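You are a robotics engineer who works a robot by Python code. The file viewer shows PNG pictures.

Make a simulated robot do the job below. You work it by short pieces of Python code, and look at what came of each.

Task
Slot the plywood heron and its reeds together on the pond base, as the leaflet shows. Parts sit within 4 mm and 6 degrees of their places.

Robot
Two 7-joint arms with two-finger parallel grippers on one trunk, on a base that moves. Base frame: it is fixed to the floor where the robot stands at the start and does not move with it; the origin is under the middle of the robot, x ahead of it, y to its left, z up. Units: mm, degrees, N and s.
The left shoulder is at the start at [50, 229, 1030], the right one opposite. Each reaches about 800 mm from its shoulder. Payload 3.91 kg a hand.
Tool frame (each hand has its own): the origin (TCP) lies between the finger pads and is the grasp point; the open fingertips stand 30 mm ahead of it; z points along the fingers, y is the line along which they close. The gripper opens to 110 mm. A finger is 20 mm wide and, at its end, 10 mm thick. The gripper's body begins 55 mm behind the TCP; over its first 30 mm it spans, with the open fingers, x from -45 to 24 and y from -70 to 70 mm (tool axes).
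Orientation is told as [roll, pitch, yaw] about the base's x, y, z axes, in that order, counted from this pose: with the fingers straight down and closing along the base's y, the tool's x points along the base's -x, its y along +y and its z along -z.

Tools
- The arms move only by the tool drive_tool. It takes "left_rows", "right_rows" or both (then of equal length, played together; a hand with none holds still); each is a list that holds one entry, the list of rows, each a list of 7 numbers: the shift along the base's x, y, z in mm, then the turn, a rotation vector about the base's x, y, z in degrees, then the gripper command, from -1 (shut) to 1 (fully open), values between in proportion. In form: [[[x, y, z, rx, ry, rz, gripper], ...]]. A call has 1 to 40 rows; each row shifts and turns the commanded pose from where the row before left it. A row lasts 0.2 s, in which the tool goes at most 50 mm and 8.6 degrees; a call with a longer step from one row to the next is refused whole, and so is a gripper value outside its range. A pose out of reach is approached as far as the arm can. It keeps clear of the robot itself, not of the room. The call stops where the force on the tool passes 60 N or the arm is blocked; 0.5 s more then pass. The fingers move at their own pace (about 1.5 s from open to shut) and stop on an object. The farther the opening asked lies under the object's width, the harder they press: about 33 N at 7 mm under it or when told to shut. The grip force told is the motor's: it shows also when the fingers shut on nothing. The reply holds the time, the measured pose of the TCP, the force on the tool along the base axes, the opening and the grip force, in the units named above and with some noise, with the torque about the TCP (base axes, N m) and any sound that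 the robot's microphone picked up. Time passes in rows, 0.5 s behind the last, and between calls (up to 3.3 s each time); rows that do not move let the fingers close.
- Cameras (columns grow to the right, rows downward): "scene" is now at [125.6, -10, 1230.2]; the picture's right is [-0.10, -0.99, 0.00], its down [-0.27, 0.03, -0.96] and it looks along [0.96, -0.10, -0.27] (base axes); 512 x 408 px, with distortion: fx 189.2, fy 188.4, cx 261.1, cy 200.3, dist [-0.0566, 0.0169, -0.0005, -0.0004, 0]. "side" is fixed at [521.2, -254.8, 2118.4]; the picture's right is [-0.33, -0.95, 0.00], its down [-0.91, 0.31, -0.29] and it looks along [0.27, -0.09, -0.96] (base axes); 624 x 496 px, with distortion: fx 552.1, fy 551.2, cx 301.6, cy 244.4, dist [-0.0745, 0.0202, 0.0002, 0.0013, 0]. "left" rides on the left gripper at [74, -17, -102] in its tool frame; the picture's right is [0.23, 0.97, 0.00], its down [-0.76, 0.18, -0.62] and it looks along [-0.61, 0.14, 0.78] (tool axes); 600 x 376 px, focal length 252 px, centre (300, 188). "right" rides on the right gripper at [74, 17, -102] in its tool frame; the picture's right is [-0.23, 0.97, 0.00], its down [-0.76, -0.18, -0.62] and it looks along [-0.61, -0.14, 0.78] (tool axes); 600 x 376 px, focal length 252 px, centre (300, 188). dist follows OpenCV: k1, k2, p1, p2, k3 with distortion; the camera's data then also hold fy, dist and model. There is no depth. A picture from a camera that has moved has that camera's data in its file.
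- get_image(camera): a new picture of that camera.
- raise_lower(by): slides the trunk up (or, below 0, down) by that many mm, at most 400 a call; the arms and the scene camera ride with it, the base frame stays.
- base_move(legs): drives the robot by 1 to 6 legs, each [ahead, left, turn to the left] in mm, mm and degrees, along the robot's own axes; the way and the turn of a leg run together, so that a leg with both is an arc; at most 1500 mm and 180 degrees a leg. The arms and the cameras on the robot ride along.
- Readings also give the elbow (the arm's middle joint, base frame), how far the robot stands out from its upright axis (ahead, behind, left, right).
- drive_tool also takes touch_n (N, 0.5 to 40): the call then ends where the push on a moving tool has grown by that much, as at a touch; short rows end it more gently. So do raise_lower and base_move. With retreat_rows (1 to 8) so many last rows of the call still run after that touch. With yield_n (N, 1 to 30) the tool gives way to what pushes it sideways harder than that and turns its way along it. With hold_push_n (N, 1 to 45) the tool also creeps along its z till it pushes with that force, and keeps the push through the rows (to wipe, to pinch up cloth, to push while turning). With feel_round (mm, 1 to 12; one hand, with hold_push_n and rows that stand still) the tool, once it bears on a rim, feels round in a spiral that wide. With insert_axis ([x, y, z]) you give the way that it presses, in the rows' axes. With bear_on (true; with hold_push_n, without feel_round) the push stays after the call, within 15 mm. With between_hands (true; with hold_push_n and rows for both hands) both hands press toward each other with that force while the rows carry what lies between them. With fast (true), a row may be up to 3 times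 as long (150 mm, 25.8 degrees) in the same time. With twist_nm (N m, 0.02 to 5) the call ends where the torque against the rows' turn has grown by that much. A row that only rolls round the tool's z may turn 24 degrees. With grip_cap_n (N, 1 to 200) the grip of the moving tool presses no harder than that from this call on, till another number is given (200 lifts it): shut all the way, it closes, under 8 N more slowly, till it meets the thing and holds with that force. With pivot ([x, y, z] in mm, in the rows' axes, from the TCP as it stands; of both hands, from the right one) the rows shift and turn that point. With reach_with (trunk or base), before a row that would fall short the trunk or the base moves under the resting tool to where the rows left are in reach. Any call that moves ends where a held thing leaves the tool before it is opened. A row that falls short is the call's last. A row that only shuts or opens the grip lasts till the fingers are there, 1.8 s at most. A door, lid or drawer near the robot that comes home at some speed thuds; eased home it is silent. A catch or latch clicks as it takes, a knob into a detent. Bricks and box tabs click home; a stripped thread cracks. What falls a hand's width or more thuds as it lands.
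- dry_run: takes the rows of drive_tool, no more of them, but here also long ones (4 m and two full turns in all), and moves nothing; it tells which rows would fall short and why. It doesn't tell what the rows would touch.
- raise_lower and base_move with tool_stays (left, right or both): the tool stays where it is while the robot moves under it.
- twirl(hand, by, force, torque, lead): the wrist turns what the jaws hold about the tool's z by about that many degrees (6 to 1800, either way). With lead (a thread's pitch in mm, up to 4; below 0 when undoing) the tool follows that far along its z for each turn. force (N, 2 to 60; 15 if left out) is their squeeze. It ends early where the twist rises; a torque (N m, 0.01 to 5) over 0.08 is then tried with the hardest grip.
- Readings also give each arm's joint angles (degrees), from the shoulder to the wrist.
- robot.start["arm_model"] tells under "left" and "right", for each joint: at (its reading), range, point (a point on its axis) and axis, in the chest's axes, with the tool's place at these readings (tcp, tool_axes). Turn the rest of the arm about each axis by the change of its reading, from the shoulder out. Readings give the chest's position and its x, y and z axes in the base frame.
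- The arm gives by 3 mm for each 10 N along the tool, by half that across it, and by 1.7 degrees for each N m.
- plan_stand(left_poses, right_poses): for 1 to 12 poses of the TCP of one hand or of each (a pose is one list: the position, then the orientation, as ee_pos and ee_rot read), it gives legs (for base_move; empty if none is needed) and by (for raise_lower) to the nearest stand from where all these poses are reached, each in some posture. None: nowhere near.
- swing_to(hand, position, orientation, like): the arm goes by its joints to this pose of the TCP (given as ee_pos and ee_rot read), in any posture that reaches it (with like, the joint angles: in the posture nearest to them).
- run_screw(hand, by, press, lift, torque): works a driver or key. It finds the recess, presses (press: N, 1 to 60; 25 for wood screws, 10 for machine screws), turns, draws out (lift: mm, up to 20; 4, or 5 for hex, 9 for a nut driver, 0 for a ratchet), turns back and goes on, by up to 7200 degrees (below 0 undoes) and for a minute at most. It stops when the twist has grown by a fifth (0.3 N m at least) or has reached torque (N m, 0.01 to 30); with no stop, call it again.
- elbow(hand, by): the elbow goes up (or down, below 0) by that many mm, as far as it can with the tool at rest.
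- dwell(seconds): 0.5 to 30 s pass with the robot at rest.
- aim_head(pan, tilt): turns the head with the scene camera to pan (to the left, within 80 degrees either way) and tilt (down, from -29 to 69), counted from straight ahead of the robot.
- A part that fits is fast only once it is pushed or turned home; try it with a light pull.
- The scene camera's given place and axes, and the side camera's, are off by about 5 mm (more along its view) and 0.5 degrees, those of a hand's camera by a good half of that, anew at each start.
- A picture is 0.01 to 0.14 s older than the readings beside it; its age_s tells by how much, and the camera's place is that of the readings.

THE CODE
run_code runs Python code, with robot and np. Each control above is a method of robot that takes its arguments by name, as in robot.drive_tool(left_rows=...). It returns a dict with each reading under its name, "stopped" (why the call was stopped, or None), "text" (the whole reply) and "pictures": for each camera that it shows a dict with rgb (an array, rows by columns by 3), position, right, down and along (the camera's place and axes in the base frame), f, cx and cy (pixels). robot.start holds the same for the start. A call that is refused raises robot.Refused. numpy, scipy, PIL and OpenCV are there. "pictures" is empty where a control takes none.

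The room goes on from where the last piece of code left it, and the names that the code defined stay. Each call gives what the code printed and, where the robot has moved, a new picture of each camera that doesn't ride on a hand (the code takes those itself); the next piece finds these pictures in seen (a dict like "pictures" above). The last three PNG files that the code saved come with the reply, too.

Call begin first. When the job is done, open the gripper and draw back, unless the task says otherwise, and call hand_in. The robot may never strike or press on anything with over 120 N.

Request:
begin()

```text
The code runs in /workdir/runs/start0.
time: 0.0
left_ee_pos: [410.0, 73.7, 1114.8]
left_ee_rot: [0.0, -0.1, 0.0]
left_ft_force: [-0.4, 0.0, -0.1]
left_torque: [-0.02, 0.01, 0.0]
left_grip_width: 109.9
left_grasp_force: 0.0
left_joint angles: [117.2, 21.2, -75.3, 84.4, -64.7, 115.2, -107.7]
left_elbow: [310.4, 322.4, 1169.4]
right_ee_pos: [320.3, -314.8, 1202.8]
right_ee_rot: [0.0, 0.0, -0.1]
right_ft_force: [0.1, 0.0, 0.7]
right_torque: [0.01, 0.0, 0.02]
right_grip_width: 110.1
right_grasp_force: 0.0
right_joint angles: [-6.2, 133.6, 44.2, 89.9, -40.8, 115.2, -147.9]
right_elbow: [89.5, -443.8, 1252.9]
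trunk travel left (down, up): [-250.0, 253.0]
robot x, y, heading: [1.4, 2.8, 0.1]
stands out: [455.0, 295.0, 391.0, 517.0]
chest position: [0.4, 0.6, 1030.3]
chest axes: [[1.0, 0.0, 0.0], [0.0, 1.0, 0.0], [0.0, 0.0, 1.0]]
head pan, tilt: [-5.9, 15.6]
at 0 s; pictures: scene, side
```

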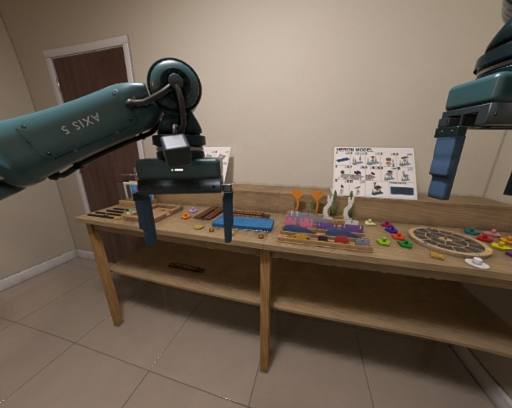

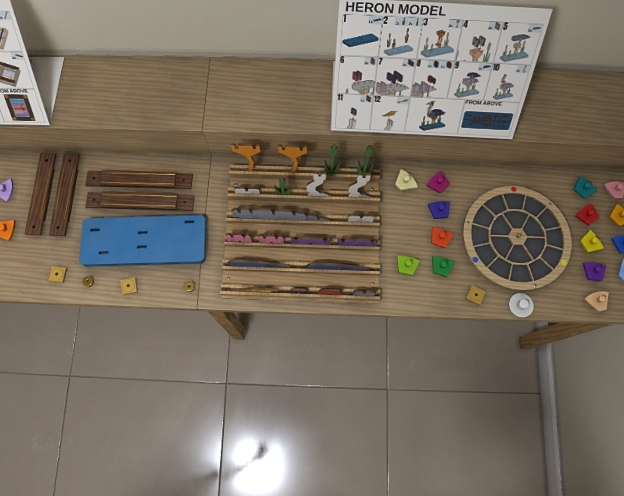

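```python
import numpy as np, cv2, json, os
from PIL import Image
print(robot.start.keys())
for k,v in robot.start.items():
    if k not in ('pictures',): print(k, str(v)[:2500])
for c,p in robot.start['pictures'].items():
    print(c, {k:(v if k!='rgb' else v.shape) for k,v in p.items()})
print(os.getcwd(), os.listdir('.'))
print([m for m in dir(robot) if not m.startswith('_')])
im=robot.start['pictures']['side']['rgb']
Image.fromarray(im).resize((624*2,496*2),Image.LANCZOS).save('a.png')
```

```text
dict_keys(['stopped', 'text', 'time', 'left_ee_pos', 'left_ee_rot', 'left_ft_force', 'left_torque', 'left_grip_width', 'left_grasp_force', 'left_joint angles', 'left_elbow', 'right_ee_pos', 'right_ee_rot', 'right_ft_force', 'right_torque', 'right_grip_width', 'right_grasp_force', 'right_joint angles', 'right_elbow', 'trunk travel left (down, up)', 'robot x, y, heading', 'stands out', 'chest position', 'chest axes', 'head pan, tilt', 'pictures', 'arm_model'])
stopped None
text time: 0.0
left_ee_pos: [410.0, 73.7, 1114.8]
left_ee_rot: [0.0, -0.1, 0.0]
left_ft_force: [-0.4, 0.0, -0.1]
left_torque: [-0.02, 0.01, 0.0]
left_grip_width: 109.9
left_grasp_force: 0.0
left_joint angles: [117.2, 21.2, -75.3, 84.4, -64.7, 115.2, -107.7]
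left_elbow: [310.4, 322.4, 1169.4]
right_ee_pos: [320.3, -314.8, 1202.8]
right_ee_rot: [0.0, 0.0, -0.1]
right_ft_force: [0.1, 0.0, 0.7]
right_torque: [0.01, 0.0, 0.02]
right_grip_width: 110.1
right_grasp_force: 0.0
right_joint angles: [-6.2, 133.6, 44.2, 89.9, -40.8, 115.2, -147.9]
right_elbow: [89.5, -443.8, 1252.9]
trunk travel left (down, up): [-250.0, 253.0]
robot x, y, heading: [1.4, 2.8, 0.1]
stands out: [455.0, 295.0, 391.0, 517.0]
chest position: [0.4, 0.6, 1030.3]
chest axes: [[1.0, 0.0, 0.0], [0.0, 1.0, 0.0], [0.0, 0.0, 1.0]]
head pan, tilt: [-5.9, 15.6]
time 0.0
left_ee_pos [410.0, 73.7, 1114.8]
left_ee_rot [0.0, -0.1, 0.0]
left_ft_force [-0.4, 0.0, -0.1]
left_torque [-0.02, 0.01, 0.0]
left_grip_width 109.9
left_grasp_force 0.0
left_joint angles [117.2, 21.2, -75.3, 84.4, -64.7, 115.2, -107.7]
left_elbow [310.4, 322.4, 1169.4]
right_ee_pos [320.3, -314.8, 1202.8]
right_ee_rot [0.0, 0.0, -0.1]
right_ft_force [0.1, 0.0, 0.7]
right_torque [0.01, 0.0, 0.02]
right_grip_width 110.1
right_grasp_force 0.0
right_joint angles [-6.2, 133.6, 44.2, 89.9, -40.8, 115.2, -147.9]
right_elbow [89.5, -443.8, 1252.9]
trunk travel left (down, up) [-250.0, 253.0]
robot x, y, heading [1.4, 2.8, 0.1]
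stands out [455.0, 295.0, 391.0, 517.0]
chest position [0.4, 0.6, 1030.3]
chest axes [[1.0, 0.0, 0.0], [0.0, 1.0, 0.0], [0.0, 0.0, 1.0]]
head pan, tilt [-5.9, 15.6]
arm_model {'left': {'at': [117.17, 21.21, -75.29, 84.38, -64.75, 115.16, -107.74], 'range': [[-66.0, 170.0], [-23.0, 147.0], [-147.0, 147.0], [2.0, 144.0], [-164.0, 164.0], [-115.0, 115.0], [-172.0, 172.0]], 'point': [[50.0, 164.6, 0.0], [50.0, 229.0, 0.0], [127.1, 262.6, 39.6], [311.0, 323.1, 139.7], [353.6, 249.3, 188.3], [409.8, 73.5, 275.1], [409.8, 73.5, 220.1]], 'axis': [[0.0, -1.0, 0.0], [-0.4567, 0.0, 0.8896], [-0.8294, -0.3618, -0.4257], [0.5234, -0.2368, -0.8185], [-0.2756, 0.8619, -0.4256], [0.9525, 0.3045, -0.0002], [0.0, 0.0005, 1.0]], 'slides': [False, False, False, False, False, False, False], 'tcp': [409.8, 73.4, 85.1], 'tool_axes': [[-1.0, 0.0003, 0.0], [0.0003, 1.0, -0.0005], [0.0, -0.0005, -1.0]]}, 'right': {'at': [-6.16, 133.64, 44.2, 89.91, -40.77, 115.16, -147.85], 'range': [[-66.0, 170.0], [-23.0, 147.0], [-147.0, 147.0], [2.0, 144.0], [-164.0, 164.0], [-115.0, 115.0], [-172.0, 172.0]], 'point': [[50.0, -164.6, 0.0], [50.0, -229.0, 0.0], [56.9, -296.3, 63.8], [88.3, -443.7, 221.2], [163.4, -412.2, 275.8], [319.9, -314.2, 362.6], [319.9, -314.2, 307.6]], 'axis': [[0.0, -1.0, 0.0], [-0.9942, 0.0, 0.1074], [0.0741, -0.7237, 0.6861], [-0.6374, 0.4947, 0.5907], [0.7671, 0.4799, 0.4257], [-0.5303, 0.8478, -0.0002], [0.0006, 0.0002, -1.0]], 'slides': [False, False, False, False, False, False, False], 'tcp': [320.0, -314.2, 172.6], 'tool_axes': [[-1.0, 0.002, -0.0006], [0.002, 1.0, 0.0002], [0.0006, 0.0002, -1.0]]}}
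scene {'position': array([ 125.6,  -10. , 1230.2]), 'right': array([-0.1036, -0.9946,  0.    ]), 'down': array([-0.2676,  0.0279, -0.9631]), 'along': array([ 0.9579, -0.0998, -0.2691]), 'f': 189.2, 'cx': 261.1, 'cy': 200.3, 'fy': 188.4, 'dist': array([-0.0566,  0.0169, -0.0005, -0.0004,  0.    ]), 'model': 'radial', 'age_s': 0.027, 'rgb': (408, 512, 3)}
right {'position': array([ 248.4, -296. , 1304.8]), 'right': array([0.2295, 0.9733, 0.001 ]), 'down': array([ 0.7613, -0.1801,  0.6229]), 'along': array([ 0.6065, -0.1422, -0.7822]), 'f': 251.6, 'cx': 300.0, 'cy': 188.0, 'age_s': 0.046, 'rgb': (376, 600, 3)}
left {'position': array([ 336. ,   56.8, 1217.1]), 'right': array([-0.2269,  0.9739, -0.001 ]), 'down': array([0.7611, 0.1779, 0.6238]), 'along': array([ 0.6076,  0.1408, -0.7817]), 'f': 251.6, 'cx': 300.0, 'cy': 188.0, 'age_s': 0.055, 'rgb': (376, 600, 3)}
side {'position': array([ 521.2, -254.8, 2118.4]), 'right': array([-0.325 , -0.9457,  0.    ]), 'down': array([-0.905 ,  0.311 , -0.2902]), 'along': array([ 0.2744, -0.0943, -0.957 ]), 'f': 552.1, 'cx': 301.6, 'cy': 244.4, 'fy': 551.2, 'dist': array([-0.0745,  0.0202,  0.0002,  0.0013,  0.    ]), 'model': 'radial', 'age_s': 0.087, 'rgb': (496, 624, 3)}
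/workdir/runs/start0 ['now.json', '.link', '.new', '.mark', '.shown', 'printed.txt', 'pics']
['Refused', 'start']
at 0 s; pictures: a.png
```

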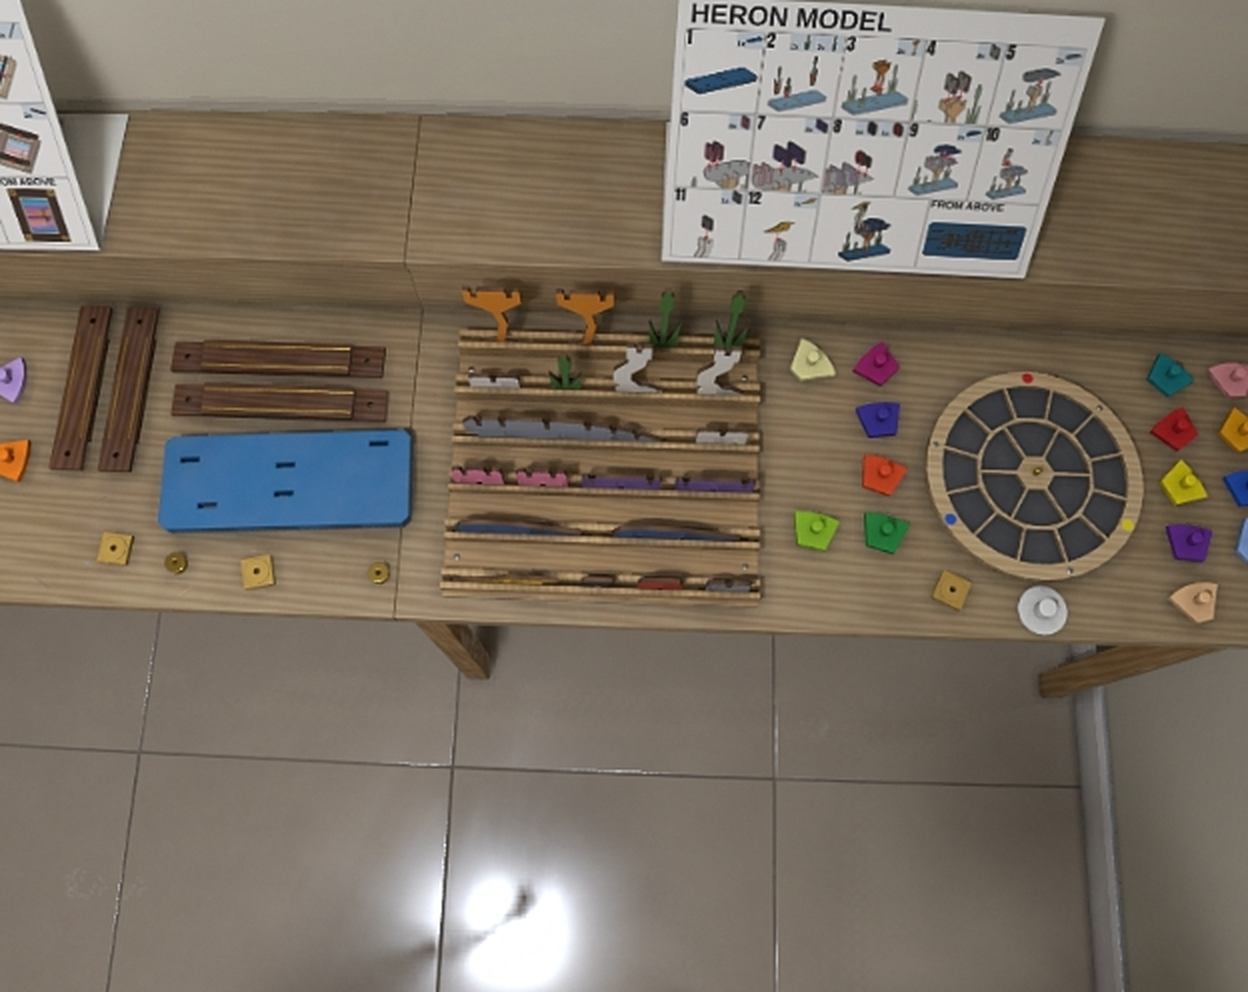

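```python
lib = r'''
import numpy as np, cv2, json, os, pickle
from PIL import Image, ImageDraw
from scipy.spatial.transform import Rotation as Rot
def K_(p):
    return np.array([[p['f'],0,p['cx']],[0,p.get('fy',p['f']),p['cy']],[0,0,1.]])
def D_(p):
    return np.array(p.get('dist',np.zeros(5)),float) if p.get('dist',None) is not None else np.zeros(5)
def Rc(p): return np.array([p['right'],p['down'],p['along']],float).T
def ray(p,u,v):
    x=cv2.undistortPoints(np.array([[[u,v]]],float),K_(p),D_(p))[0,0]
    d=Rc(p)@np.array([x[0],x[1],1.]); return np.array(p['position'],float), d/np.linalg.norm(d)
def proj(p,P):
    P=np.atleast_2d(np.array(P,float)); X=(P-np.array(p['position']))@Rc(p)
    uv,_=cv2.projectPoints(X,np.zeros(3),np.zeros(3),K_(p),D_(p)); return uv[:,0,:]
def onz(p,u,v,z):
    o,d=ray(p,u,v); return o+d*(z-o[2])/d[2]
def onplane(p,u,v,P0,n):
    o,d=ray(p,u,v); n=np.array(n,float); return o+d*((np.array(P0)-o)@n)/(d@n)
def tri(obs):
    A=np.zeros((3,3));b=np.zeros(3);L=[]
    for p,u,v in obs:
        o,d=ray(p,u,v);M=np.eye(3)-np.outer(d,d);A+=M;b+=M@o;L.append((o,M))
    X=np.linalg.solve(A,b); return X,[round(float(np.linalg.norm(M@(X-o))),1) for o,M in L]
def crop(p,box,s,name,grid=0):
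    im=p['rgb'] if isinstance(p,dict) else p
    x0,y0,x1,y1=box
    I=Image.fromarray(im).crop(box).resize((int((x1-x0)*s),int((y1-y0)*s)),Image.BICUBIC)
    if grid:
        d=ImageDraw.Draw(I)
        for x in range((x0//grid+1)*grid,x1,grid):
            d.line([((x-x0+.5)*s,0),((x-x0+.5)*s,6)],fill=(255,0,0)); d.text(((x-x0+.5)*s+2,6),str(x),fill=(255,255,0))
        for y in range((y0//grid+1)*grid,y1,grid):
            d.line([(0,(y-y0+.5)*s),(6,(y-y0+.5)*s)],fill=(255,0,0)); d.text((8,(y-y0+.5)*s-5),str(y),fill=(255,255,0))
    if name: I.save(name)
    return I
np.set_printoptions(precision=1,suppress=True,linewidth=160)
'''
open('lib.py','w').write(lib); exec(lib)
S=robot.start['pictures']
crop(S['scene'],(170,130,450,290),4,'a.png',20)
crop(S['side'],(60,130,400,320),3.5,'b.png',20)
crop(S['side'],(320,0,560,145),5,'c.png',20)
```

```text
at 0 s; pictures: a.png, b.png, c.png
```

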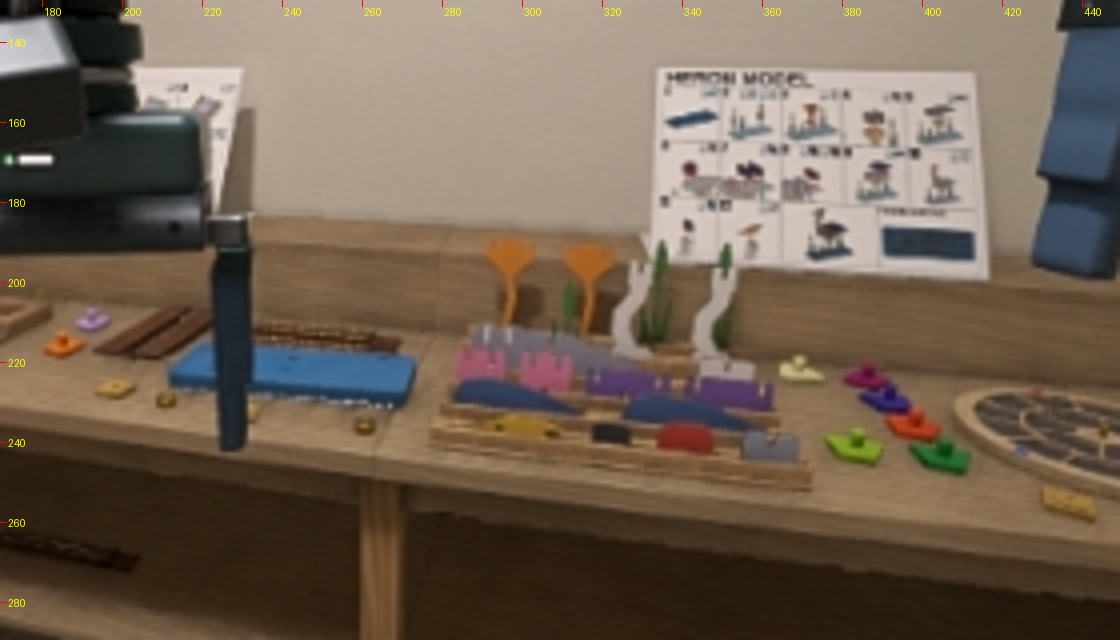

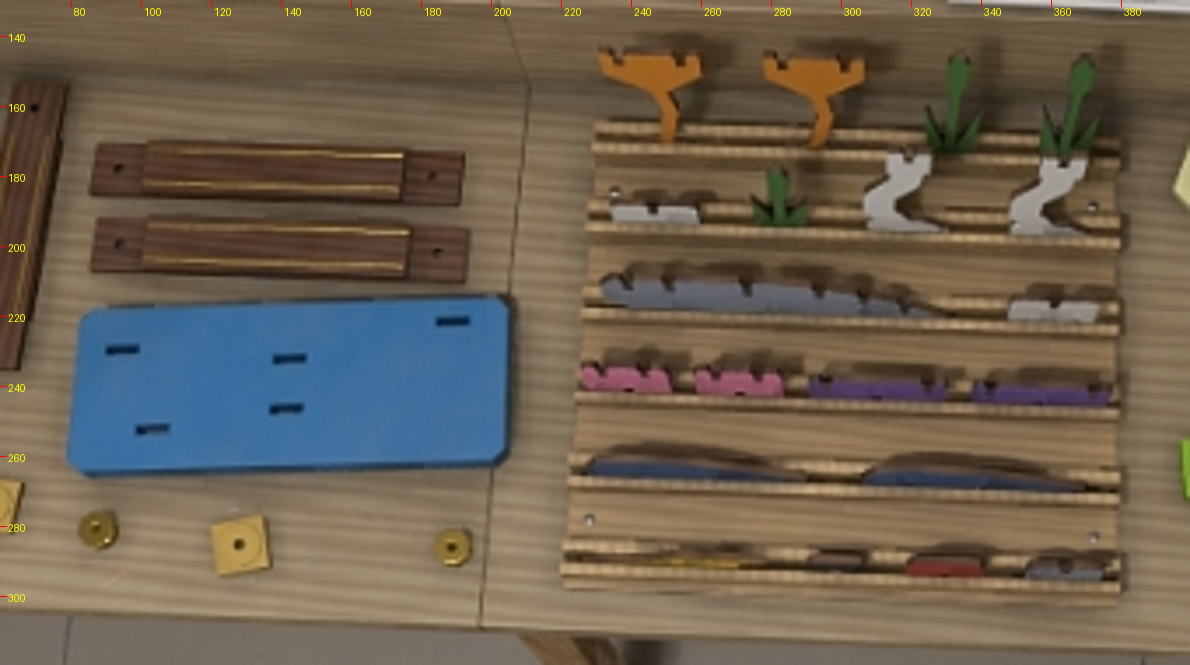

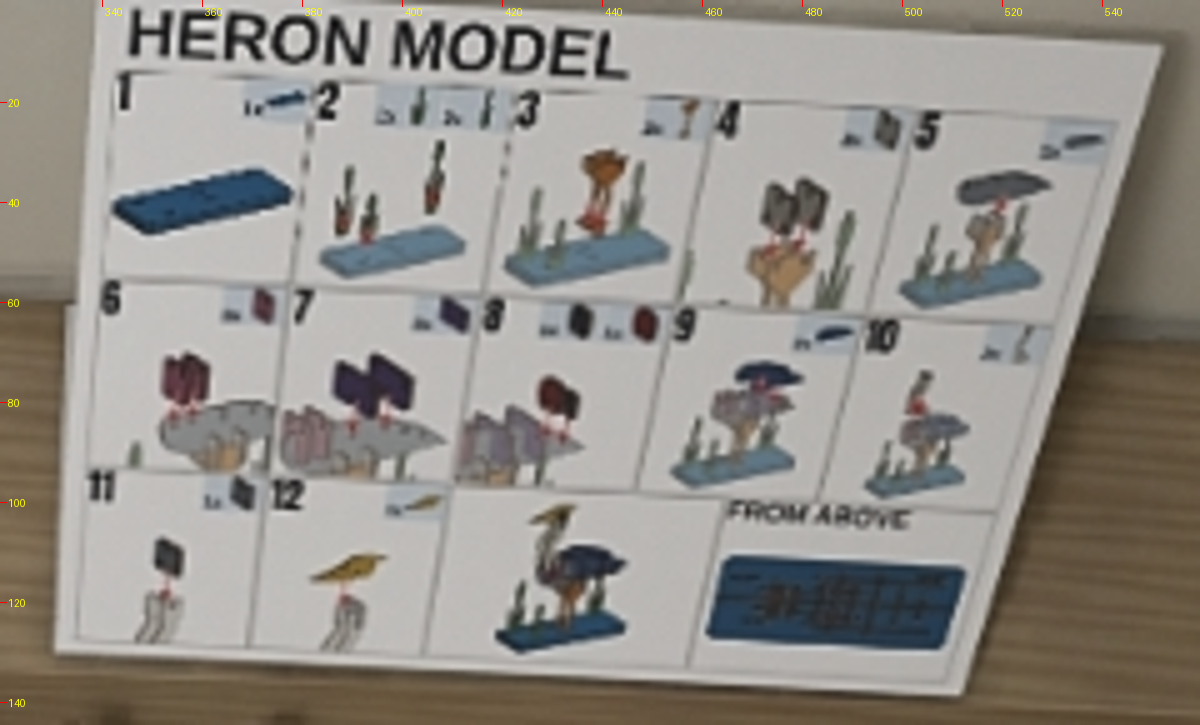

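```python
sc,sd=S['scene'],S['side']
pts={'knob':((260.5,235.5),(188.5,286)),'knob2':((210.5,229),(87,280.5)),'seam front':((262.5,243),(197,309)),
'leafBR':((416.5,198.5),(512,138)),'leafTR':((413,147.5),(552,8.5)),'leafBL':((331.5,194.5),(330.5,130)),
'rackFR':((371.5,251),(379,302)),'rackFL':((277,240.5),(220,297)),'lime':((383.5,238),(408.5,263)),'reedtop':((334.5,189.5),(333.5,145))}
for k,(a,b) in pts.items():
    print(k,*tri([(sc,*a),(sd,*b)]))
```

```text
knob [873.3 -90.4 858.8] [5.2, 5.2]
knob2 [963.  136.6 859.4] [5.9, 5.9]
seam front [815.9 -93.2 852.8] [5.6, 5.6]
leafBR [ 936.2 -900.6  988.1] [8.7, 8.7]
leafTR [1076.9 -957.9 1241.3] [7.8, 7.8]
leafBL [1091.2 -512.5  979.9] [8.2, 8.2]
rackFR [ 697.3 -497.1  856.1] [8.0, 8.0]
rackFL [ 824.9 -153.7  856.3] [4.3, 4.3]
lime [ 758.8 -592.6  873.8] [7.9, 7.9]
reedtop [1033.4 -496.7 1021.4] [8.0, 8.0]
at 0 s; pictures: none, as the robot has not moved
```

```python
for uv in [(5,301.5),(197,309),(400,317),(610,322),(78,265),(204,262),(205,214),(82,219),(220,297),(379,302),(229,164),(380,170),(210,153),(208,131)]:
    print(uv,onz(sd,*uv,850))
a=onz(sd,5,301.5,850);b=onz(sd,610,322,850);d=b-a;print(np.degrees(np.arctan2(d[0],-d[1])))
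```

```text
(5, 301.5) [980.1 334.5 850. ]
(197, 309) [815.2 -98.3 850. ]
(400, 317) [ 644.5 -538.   850. ]
(610, 322) [  468.8 -1003.1   850. ]
(78, 265) [1010.8  145.9  850. ]
(204, 262) [ 919.  -145.4  850. ]
(205, 214) [1035.5 -181.3  850. ]
(82, 219) [1123.1  111.4  850. ]
(220, 297) [ 825.2 -157.4  850. ]
(379, 302) [ 693.4 -504.7  850. ]
(229, 164) [1145.  -275.6  850. ]
(380, 170) [1005.8 -629.3  850. ]
(210, 153) [1190.3 -238.6  850. ]
(208, 131) [1252.5 -251.   850. ]
-20.91663676200999
at 0 s; pictures: none, as the robot has not moved
```

```python
lib2 = r'''
TH=np.radians(-20.9)
RB=np.array([[np.cos(TH),-np.sin(TH),0],[np.sin(TH),np.cos(TH),0],[0,0,1.]])
def W(a,l=None,z=None):
    return RB@(np.array(a,float) if l is None else np.array([a,l,z],float))
def B(P): return np.array(P,float)@RB
R0=np.diag([-1.,1,-1])
def rpy2R(r): return Rot.from_euler('xyz',r,degrees=True).as_matrix()@R0
def R2rpy(R): return Rot.from_matrix(R@R0).as_euler('xyz',degrees=True)
def RT(yaw,pitch=0,roll=0): return RB@rpy2R([roll,pitch,yaw])   # tool orientation in bench axes
ST={'r':None,'g':{'left':1.,'right':1.}}
def upd(r):
    if 'left_ee_pos' in r and 'right_ee_pos' in r: ST['r']=r
    return r
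def pose(h,r=None):
    r=r or ST['r']; return np.array(r[h+'_ee_pos'],float), rpy2R(r[h+'_ee_rot'])
def show(r=None,hs=('left','right')):
    r=r or ST['r']
    for h in hs:
        p,R=pose(h,r)
        print(h,'B',B(p),'rpy',R2rpy(RB.T@R),'F',B(r[h+'_ft_force']),'w',r[h+'_grip_width'],r[h+'_grasp_force'],'q',np.round(r[h+'_joint angles']).astype(int),'elb',B(r[h+'_elbow']))
    x=r['robot x, y, heading']; print('t',r['time'],'robot',B([x[0],x[1],0])[:2],round(x[2]-np.degrees(TH),1),'chest z',r['chest position'][2],'out',r['stands out'],'stopped',r['stopped'])
def base_to(a,l,hd=0,**kw):
    x=ST['r']['robot x, y, heading']; h=np.radians(x[2]); d=W(a,l,0)[:2]-np.array(x[:2])
    legs=[]
    dt=hd+np.degrees(TH)-x[2]
    if abs(dt)>0.7:
        legs.append([0,0,float(dt)]); h+=np.radians(dt)
    legs.append([float(d[0]*np.cos(h)+d[1]*np.sin(h)),float(-d[0]*np.sin(h)+d[1]*np.cos(h)),0])
    return upd(robot.base_move(legs=legs,**kw))
'''
open('lib2.py','w').write(lib2); exec(lib2)
upd(robot.start)
r=upd(robot.raise_lower(by=150)); show()
r=base_to(380,-100); show(); print(r['text'])
```

```text
left B [ 356.9  215.4 1264.5] rpy [ 0.  -0.1 20.9] F [-0.5  0.5  0.3] w 109.9 0.0 q [ 117   21  -75   84  -65  115 -108] elb [ 175.   416.5 1319.5]
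right B [ 410.8 -179.7 1352.1] rpy [ 0.   0.  20.8] F [ 0.1  0.5 -0.1] w 110.1 0.0 q [  -6  134   44   90  -41  115 -148] elb [ 242.5 -384.6 1398.7]
t 2.4 robot [0.3 3.1] 21.0 chest z 1180.3 out [455.0, 295.0, 391.0, 518.0] stopped None
left B [ 789.2  -40.6 1265.5] rpy [-0.1  0.  -0.9] F [-0.7  0.9 -0.2] w 109.9 0.1 q [ 117   21  -75   84  -65  115 -108] elb [ 694.5  208.7 1318. ]
right B [ 692.8 -425.6 1352.6] rpy [ 0.  -0.1 -1.1] F [-0.2  0.2 -0.6] w 110.1 0.1 q [  -6  134   44   90  -41  115 -148] elb [ 458.6 -552.4 1401.3]
t 6.1 robot [ 374.4 -109.5] -1.1 chest z 1179.5 out [454.0, 295.0, 390.0, 517.0] stopped None
time: 6.1
left_ee_pos: [722.8, -319.5, 1265.5]
left_ee_rot: [-0.1, 0.0, -21.8]
left_ft_force: [-0.3, 1.1, -0.2]
left_torque: [-0.02, -0.01, 0.0]
left_grip_width: 109.9
left_grasp_force: 0.1
left_joint angles: [117.0, 21.1, -75.1, 84.4, -64.9, 115.3, -107.7]
left_elbow: [723.3, -52.8, 1318.0]
right_ee_pos: [495.4, -644.7, 1352.6]
right_ee_rot: [0.0, -0.1, -22.0]
right_ft_force: [-0.1, 0.2, -0.6]
right_torque: [-0.01, -0.02, -0.05]
right_grip_width: 110.1
right_grasp_force: 0.1
right_joint angles: [-6.2, 133.7, 44.2, 89.9, -40.7, 115.2, -147.8]
right_elbow: [231.4, -679.7, 1401.3]
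trunk travel left (down, up): [-400.0, 103.0]
robot x, y, heading: [310.7, -235.9, -22.0]
stands out: [454.0, 295.0, 390.0, 517.0]
chest position: [315.4, -233.8, 1179.5]
chest axes: [[0.9286, -0.371, 0.0011], [0.371, 0.9286, 0.0], [-0.001, 0.0004, 1.0]]
head pan, tilt: [-5.9, 15.6]
at 6 s; pictures: scene, side
```

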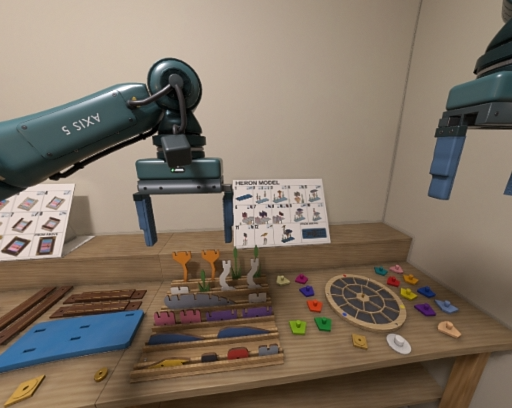

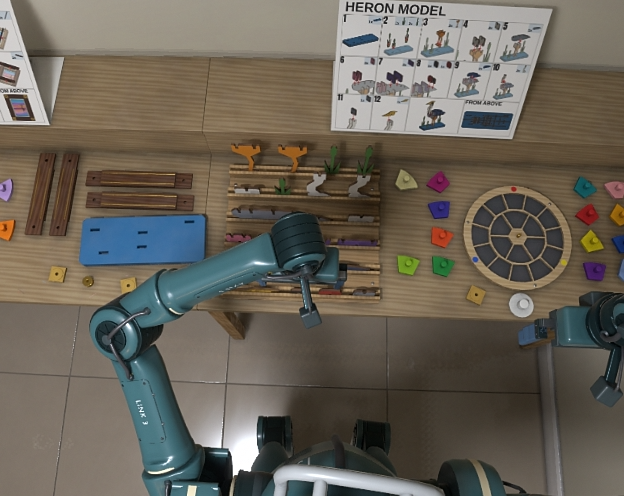

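```python
lib3 = r'''
def rows_to(h,P,R,g=None,v=40,w=8,n=None,p0=None,Rs=None):
    p,Rr=pose(h)
    if p0 is not None: p=p0
    if Rs is not None: Rr=Rs
    d=np.array(P,float)-p; rv=np.degrees(Rot.from_matrix(R@Rr.T).as_rotvec()) if R is not None else np.zeros(3)
    if n is None: n=max(1,int(np.ceil(np.linalg.norm(d)/v)),int(np.ceil(np.linalg.norm(rv)/w)))
    g=ST['g'][h] if g is None else g
    return [[*map(float,d/n),*map(float,rv/n),float(g)] for _ in range(n)]
def drive(h,rows,**kw):
    r=None
    for i in range(0,len(rows),40):
        r=upd(robot.drive_tool(**{h+'_rows':[rows[i:i+40]]},**kw))
        ST['g'][h]=rows[min(i+39,len(rows)-1)][6]
        if r['stopped']: print('STOPPED:',r['stopped']); break
    return r
def go(h,Pb,R=None,g=None,v=40,w=8,**kw):
    r=drive(h,rows_to(h,W(Pb),R,g,v,w),**kw)
    e=np.linalg.norm(pose(h)[0]-W(Pb))
    if e>3 and not r['stopped']: print('short by',round(e,1), [l for l in r['text'].split('\n') if ':' not in l or 'short' in l or 'reach' in l])
    return r
def dry(h,Pb,R):
    return robot.dry_run(**{h+'_rows':[rows_to(h,W(Pb),R)]})['text']
PICS=[]
def snap(c,name=None,s=1,tag=None):
    r=robot.get_image(camera=c); p=r['pictures'][c]; upd(r)
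    p['cam']=c; p['tag']=tag; p['id']=len(PICS)
    if c in('left','right'): p['tool']=pose(c); p['w']=ST['r'][c+'_grip_width']
    PICS.append(p)
    if name:
        H,Wd=p['rgb'].shape[:2]; crop(p,(0,0,Wd,H),s,name,50 if s>1 else 0)
    return p
'''
open('lib3.py','w').write(lib3); exec(lib3)
r=robot.get_image(camera='left'); print(r.keys(), r['text'])
p=snap('left','a.png',2); p=snap('right','b.png',2)
print(onz(seen['side'],275,417,100), B(onz(seen['side'],275,417,100)))
```

```text
dict_keys(['stopped', 'text', 'taken', 'pictures']) taken
[ 530.3 -158.9  100. ] [552.1  40.8 100. ]
at 6 s; pictures: a.png, b.png
```

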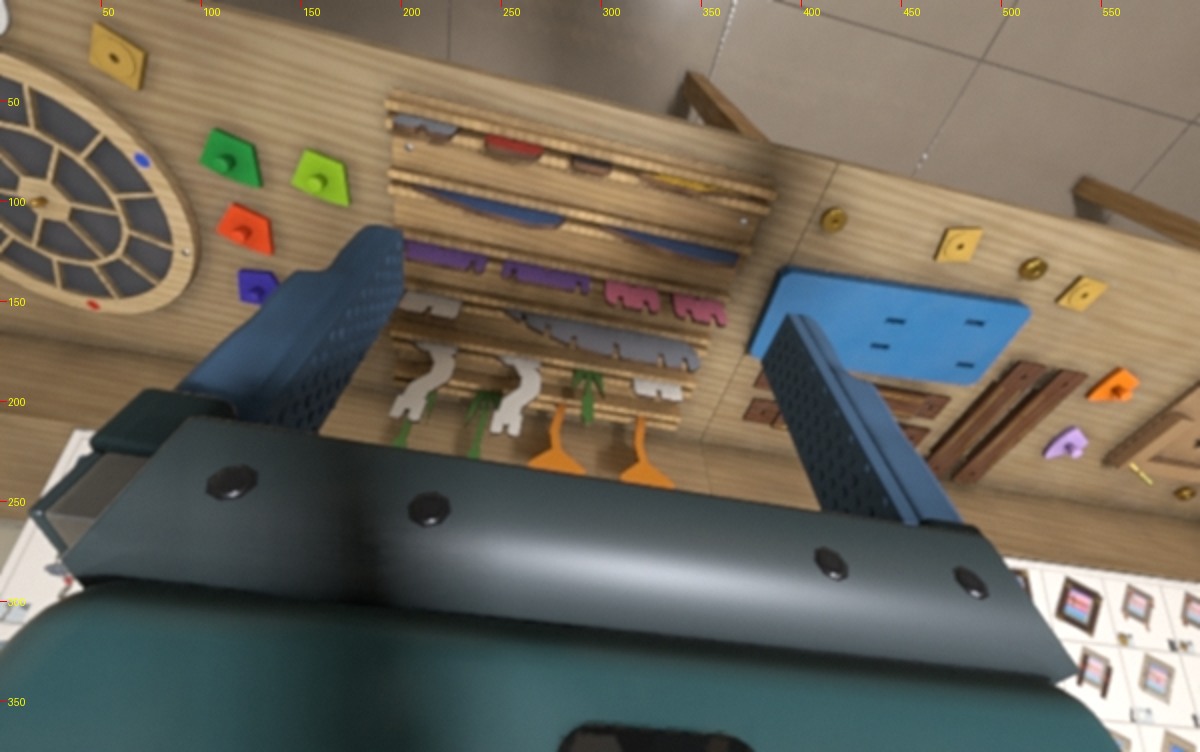

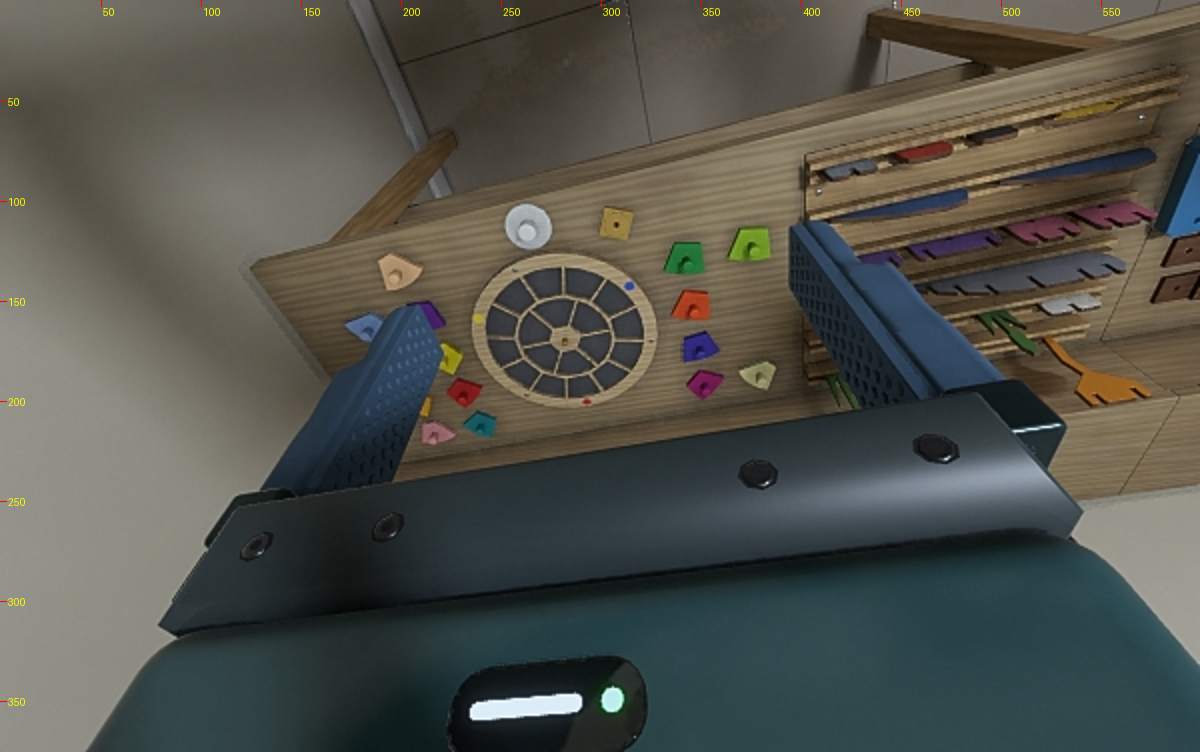

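```python
r=upd(robot.aim_head(pan=0,tilt=69)); show()
p=snap('scene','a.png',2); print(p['position'],B(p['position']))
```

```text
left B [ 790.2  -40.3 1266. ] rpy [-0.1  0.  -0.9] F [-0.1 -0.   0.1] w 109.9 0.2 q [ 117   21  -75   84  -65  115 -108] elb [ 694.5  208.7 1318. ]
right B [ 693.9 -426.3 1352.8] rpy [ 0.   0.  -1.1] F [-0.5 -0.4 -0.5] w 110.1 0.0 q [  -6  134   44   90  -41  115 -148] elb [ 460.9 -553.3 1401.2]
t 7.8 robot [ 375.  -109.7] -1.1 chest z 1179.8 out [455.0, 295.0, 391.0, 517.0] stopped None
[ 396.4 -267.3 1303.2] [ 465.7 -108.3 1303.2]
at 8 s; pictures: scene, side, a.png
```

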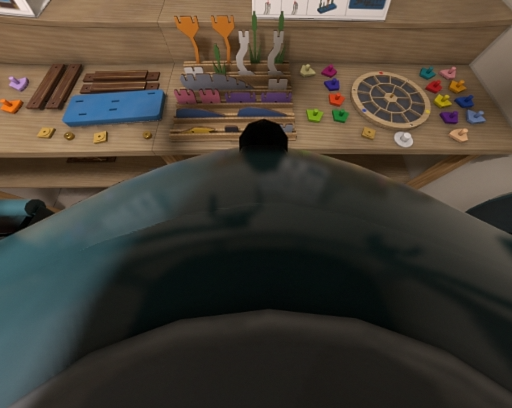

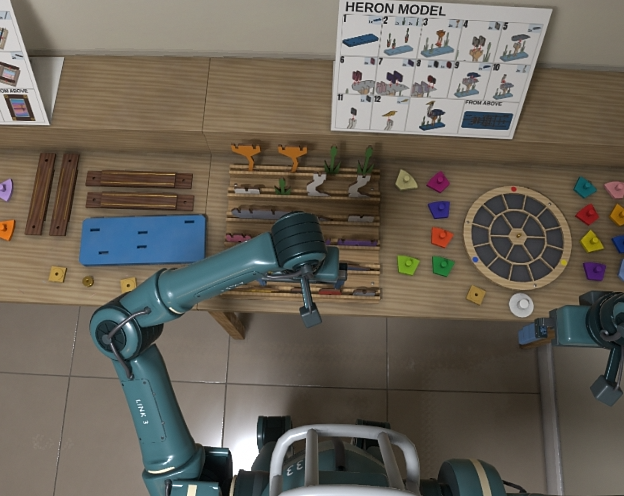

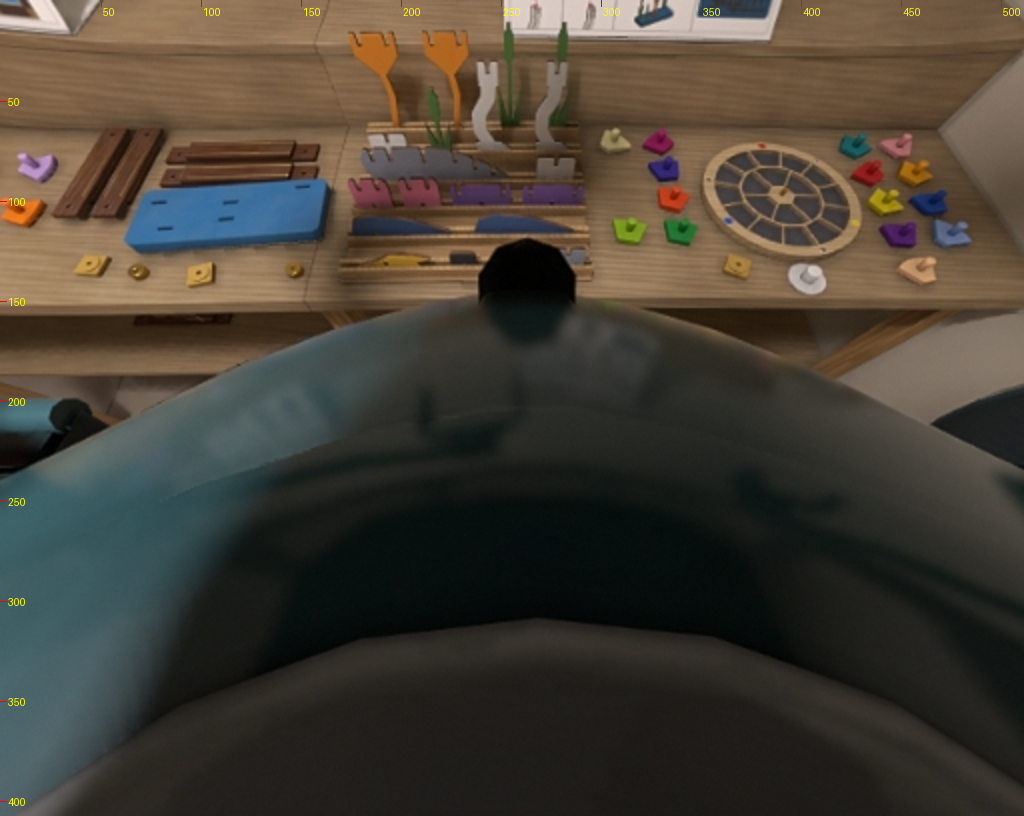

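```python
upd(robot.aim_head(pan=0,tilt=35))
go('left',[720,200,1200],RT(0)); show()
r=base_to(535,-100); show()
CAMT={'left':np.array([74,-17,-102.]),'right':np.array([74,17,-102.])}
def tcp_for_cam(h,Cb,R): return B(W(Cb)-R@CAMT[h])
R=RT(0,-39)
for l in (-180,-300,-420):
    print(tcp_for_cam('right',[1090,l,1220],R)); print(dry('right',tcp_for_cam('right',[1090,l,1220],R),R))
```

```text
short by 3.3 []
left B [ 719.1  201.1 1197. ] rpy [0.1 0.3 0. ] F [-0.   0.1  0.5] w 109.9 0.0 q [ 130   69  -94  114  -62  114 -129] elb [ 535.1  402.4 1260.8]
right B [ 694.  -426.5 1352.8] rpy [ 0.   0.  -1.1] F [-0.2  0.7  0. ] w 110.1 0.1 q [  -6  134   44   90  -41  115 -148] elb [ 460.9 -553.3 1401.2]
t 11.0 robot [ 375.  -109.7] -1.1 chest z 1179.5 out [384.0, 295.0, 575.0, 518.0] stopped None
left B [ 869.9  218.7 1198.5] rpy [0.2 0.  1.4] F [-1.1  0.9  0.4] w 109.9 0.0 q [ 130   69  -94  115  -62  113 -128] elb [ 682.8  416.  1262.1]
right B [ 859.4 -408.6 1353.8] rpy [0.  0.  0.2] F [ 0.9  0.  -0.6] w 110.1 0.0 q [  -6  134   44   90  -41  115 -148] elb [ 628.  -540.  1401.9]
t 13.1 robot [537.9 -97.8] 0.2 chest z 1179.1 out [384.0, 295.0, 575.0, 517.0] stopped None
[1211.7 -197.  1187.3]
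right hand would fall short: row 9, 10, 11, 12 (row 9: joint 2 at its end (1 is at the shoulder); short by 30.0 mm and 3.0 degrees; another posture of the arm reaches the last pose; with reach_with the robot looks for a place from which the rows are in reach)
[1211.7 -317.  1187.3]
right hand would fall short: row 11 (row 11: joint 1, 2 at its end (1 is at the shoulder); short by 4.0 mm and 0.0 degrees; another posture of the arm reaches the last pose; with reach_with the robot looks for a place from which the rows are in reach)
[1211.7 -437.  1187.3]
every row is in reach
at 13 s; pictures: scene, side
```

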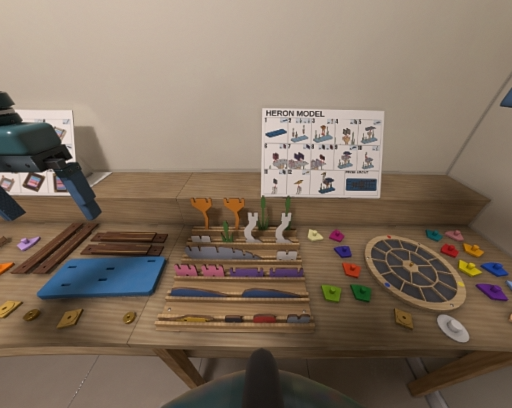

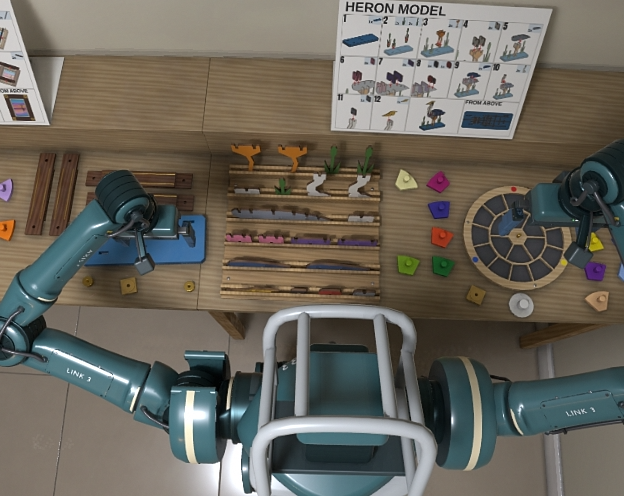

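```python
lib4 = r'''
from scipy.optimize import least_squares
AM=robot.start['arm_model']
def fk(h,q,full=False):
    m=AM[h]; T=np.eye(4); pts=[]
    for i in range(7):
        ax=np.array(m['axis'][i]); ax=ax/np.linalg.norm(ax); pt=np.array(m['point'][i])
        pts.append(T[:3,:3]@pt+T[:3,3])
        Rr=Rot.from_rotvec(ax*np.radians(q[i]-m['at'][i])).as_matrix()
        Ti=np.eye(4);Ti[:3,:3]=Rr;Ti[:3,3]=pt-Rr@pt; T=T@Ti
    p=T[:3,:3]@np.array(m['tcp'])+T[:3,3]; R=T[:3,:3]@np.array(m['tool_axes']).T
    return (p,R,pts) if full else (p,R)
def chest(r=None):
    r=r or ST['r']; return np.array(r['chest position']),np.array(r['chest axes']).T
def ik(h,Pb,R,q0,ch=None):
    c,Rch=ch or chest(); p=Rch.T@(W(Pb)-c); Rt=Rch.T@R
    rg=np.array(AM[h]['range']); mid=rg.mean(1); half=(rg[:,1]-rg[:,0])/2
    def f(q):
        pp,RR=fk(h,q); return np.r_[pp-p,300*Rot.from_matrix(RR@Rt.T).as_rotvec(),1.0*((q-mid)/half)**4]
    s=least_squares(f,np.clip(q0,rg[:,0]+1,rg[:,1]-1),bounds=(rg[:,0],rg[:,1]),max_nfev=60)
    e=np.linalg.norm(s.fun[:6]); q=s.x
    return q,e,np.min(np.minimum(q-rg[:,0],rg[:,1]-q)),B(c+Rch@fk(h,q,True)[2][3])
def iks(h,Pb,R,n=14,ch=None):
    rng=np.random.default_rng(0); rg=np.array(AM[h]['range']); out=[]
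    for i in range(n):
        q,e,m,el=ik(h,Pb,R,rng.uniform(rg[:,0],rg[:,1]),ch)
        if e<2 and not any(np.abs(q-o[0]).max()<25 for o in out): out.append((q,e,m,el))
    return sorted(out,key=lambda o:-o[2])
def swing(h,Pb,R,like=None):
    kw={} if like is None else {'like':[float(x) for x in like]}
    return upd(robot.swing_to(hand=h,position=[float(x) for x in W(Pb)],orientation=[float(x) for x in R2rpy(R)],**kw))
'''
open('lib4.py','w').write(lib4); exec(lib4)
for h in('left','right'):
    c,Rch=chest(); p,R_=fk(h,ST['r'][h+'_joint angles']); print(c+Rch@p,ST['r'][h+'_ee_pos'],R2rpy(Rch@R_))
for P,R in [([1100,-317,1230],RT(0,-39)),([1000,-300,1100],RT(90)),([1000,-300,1100],RT(-90)),([1000,-100,1000],RT(90)),([1000,-100,1000],RT(0))]:
    print(P)
    for o in iks('right',P,R): print('  ',*o)
```

```text
[ 891.8 -106.  1197.2] [890.7, -106.0, 1198.5] [  0.2   0.  -19.5]
[ 657.8 -688.4 1351.9] [657.1, -688.3, 1353.8] [ -0.   -0.  -20.6]
[1100, -317, 1230]
   [ 130.4   44.7 -108.6   95.8   89.   -72.6   51.5] 0.05712497582089666 38.44830287200277 [ 772.9 -528.3 1325.5]
   [ 120.8   46.1  -95.2   95.8  -97.1   79.7 -129.1] 0.0010282098322621533 35.313864312137085 [ 788.7 -533.2 1294.8]
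   [100.1  43.8 -66.7  95.8  69.7 -94.5  47.4] 0.010530180092030657 20.54511679038167 [ 822.2 -524.6 1228.4]
   [-43.1 137.4  62.1  95.8  93.7 -67.3  51.3] 0.004955967143732867 9.646293510120074 [ 761.4 -520.9 1347.9]
   [ -42.8  137.5   61.7   95.8  -86.1   67.1 -128.7] 0.005095785365761286 9.528512021966947 [ 761.  -520.4 1348.9]
[1000, -300, 1100]
   [ 122.2   43.  -113.    99.1  -67.3   86.7  141.1] 0.005253146577328252 28.34813397864042 [ 797.2 -521.7 1299.9]
   [ 116.4   44.5 -105.    99.1  108.8  -90.9  -37.3] 0.0014604948287183183 24.053568320285493 [ 803.2 -527.1 1278.5]
   [-48.6 140.9  53.9  99.1 -60.1  79.3 137.4] 0.007226286146966586 6.105434189536879 [ 786.5 -506.7 1335.9]
[1000, -300, 1100]
   [ 123.5   42.6 -114.9   99.1  -66.4   85.6  -39.4] 0.08874581314334606 29.354729742130587 [ 795.7 -520.1 1304.9]
   [-49.6 140.4  55.3  99.1 -61.   80.1 -42.1] 0.007012922186477611 6.60966817015904 [ 787.7 -508.7 1332. ]
   [-49.5 140.4  55.2  99.1 119.1 -80.1 137.9] 0.007170496049513049 6.607396385759557 [ 787.6 -508.7 1332.2]
[1000, -100, 1000]
   [  99.4   13.9 -100.3   87.5   99.6  -82.5  -17.4] 0.0008657276822521935 32.46128397225593 [ 891.7 -378.3 1225.6]
   [ 117.1    6.7 -124.    87.4  -58.4   64.4  155.4] 0.029560092522864033 16.567422565638537 [ 870.1 -343.  1310.4]
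[1000, -100, 1000]
   [ 100.9   13.6 -102.1   87.4  -78.9   81.1 -107.7] 0.0008228027509237026 33.85802348079906 [ 890.8 -376.8 1232.5]
   [  99.5   13.9 -100.3   87.5   99.6  -82.5   72.6] 0.0008610168234474225 32.47622728015202 [ 891.7 -378.2 1225.7]
at 13 s; pictures: none, as the robot has not moved
```

```python
R=RT(0,-39)
q,e,m,el=ik('right',[950,-350,1260],R,np.array([120,46,-95,96,-97,80,-129.]));print(q,e,m,el)
r=swing('right',[950,-350,1260],R,q); show(hs=['right'])
go('right',tcp_for_cam('right',[980,-298,1260],R),R); show(hs=['right'])
p=snap('right','a.png',2,'leaf')
```

```text
[ 133.3   63.8  -89.8  121.5  -86.4   92.7 -121.9] 0.0017304325083823053 22.288443502917218 [ 703.7 -593.6 1285.3]
Traceback (most recent call last):
  File "code10", line 4, in <module>
    r=swing('right',[950,-350,1260],R,q); show(hs=['right'])
Refused: it found no way there; nothing moved
at 13 s; pictures: scene, side
```

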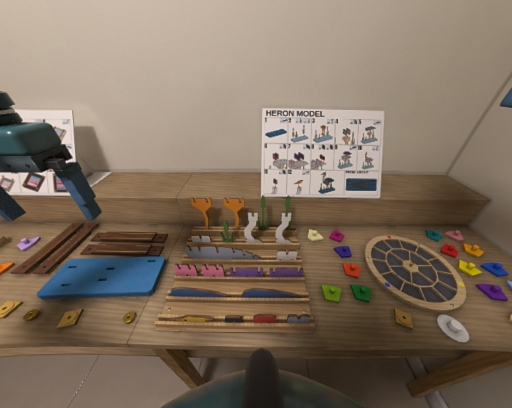

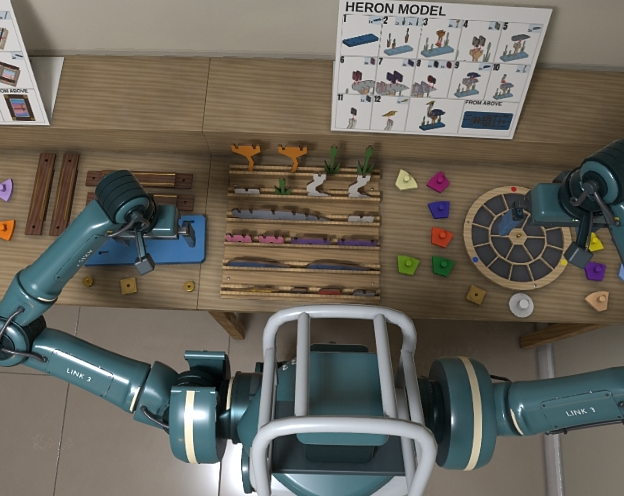

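```python
def fkB(h,q):
    c,Rch=chest(); p,R_,pts=fk(h,q,True); return B(c+Rch@p),Rch@R_,B(c+Rch@pts[3])
for q in ([10,95,20,95,-80,90,-130],[120,85,-90,95,-80,90,-130],[120,75,-90,95,-80,90,-130]):
    p,R_,el=fkB('right',q); print(p,R2rpy(RB.T@R_),el)
```

```text
[ 955.8 -598.2 1199.2] [ 24.1 -17.3 -45.2] [ 604.1 -633.2 1215.7]
[ 979.1 -564.5 1186.9] [ 25.7 -15.5 -40.5] [ 632.1 -631.9 1202.6]
[1010.5 -501.5 1205.3] [ 21.5 -18.4 -30.6] [ 677.5 -618.7 1228.9]
at 13 s; pictures: none, as the robot has not moved
```

```python
for q in ([10,100,20,95,-75,90,-130],[120,75,-90,95,-80,90,-130]):
    p,R_,el=fkB('right',q); print(p)
    r=swing('right',p,R_,q); show(hs=['right'])
R=RT(0,-39)
go('right',tcp_for_cam('right',[980,-298,1260],R),R); show(hs=['right'])
p=snap('right','a.png',2,'leaf')
```

```text
[ 948.9 -584.6 1222.6]
right B [ 949.7 -585.  1222.7] rpy [ 23.3 -17.1 -43.6] F [-0.2  0.5 -0.7] w 110.1 0.0 q [  11  100   19   95  -75   90 -130] elb [ 599.  -632.9 1240.6]
t 14.8 robot [538.4 -97.9] 0.2 chest z 1180.6 out [464.0, 295.0, 575.0, 589.0] stopped None
[1010.5 -501.5 1207. ]
right B [1012.  -500.7 1207.4] rpy [ 21.6 -18.3 -30.7] F [ 0.2 -0.9 -0.3] w 110.1 0.0 q [ 118   75  -88   95  -80   90 -130] elb [ 678.4 -621.8 1228.3]
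t 18.8 robot [538.3 -97.9] 0.2 chest z 1182.2 out [516.0, 295.0, 576.0, 580.0] stopped None
right B [1101.2 -314.8 1226.7] rpy [ -0.2 -38.8   0.2] F [ 0.8 -1.3  0.1] w 110.1 0.0 q [ 119   46  -94   96  -98   81 -129] elb [ 790.9 -530.2 1291.1]
t 20.6 robot [538.3 -97.9] 0.2 chest z 1179.8 out [588.0, 295.0, 575.0, 502.0] stopped None
at 21 s; pictures: scene, side, a.png
```

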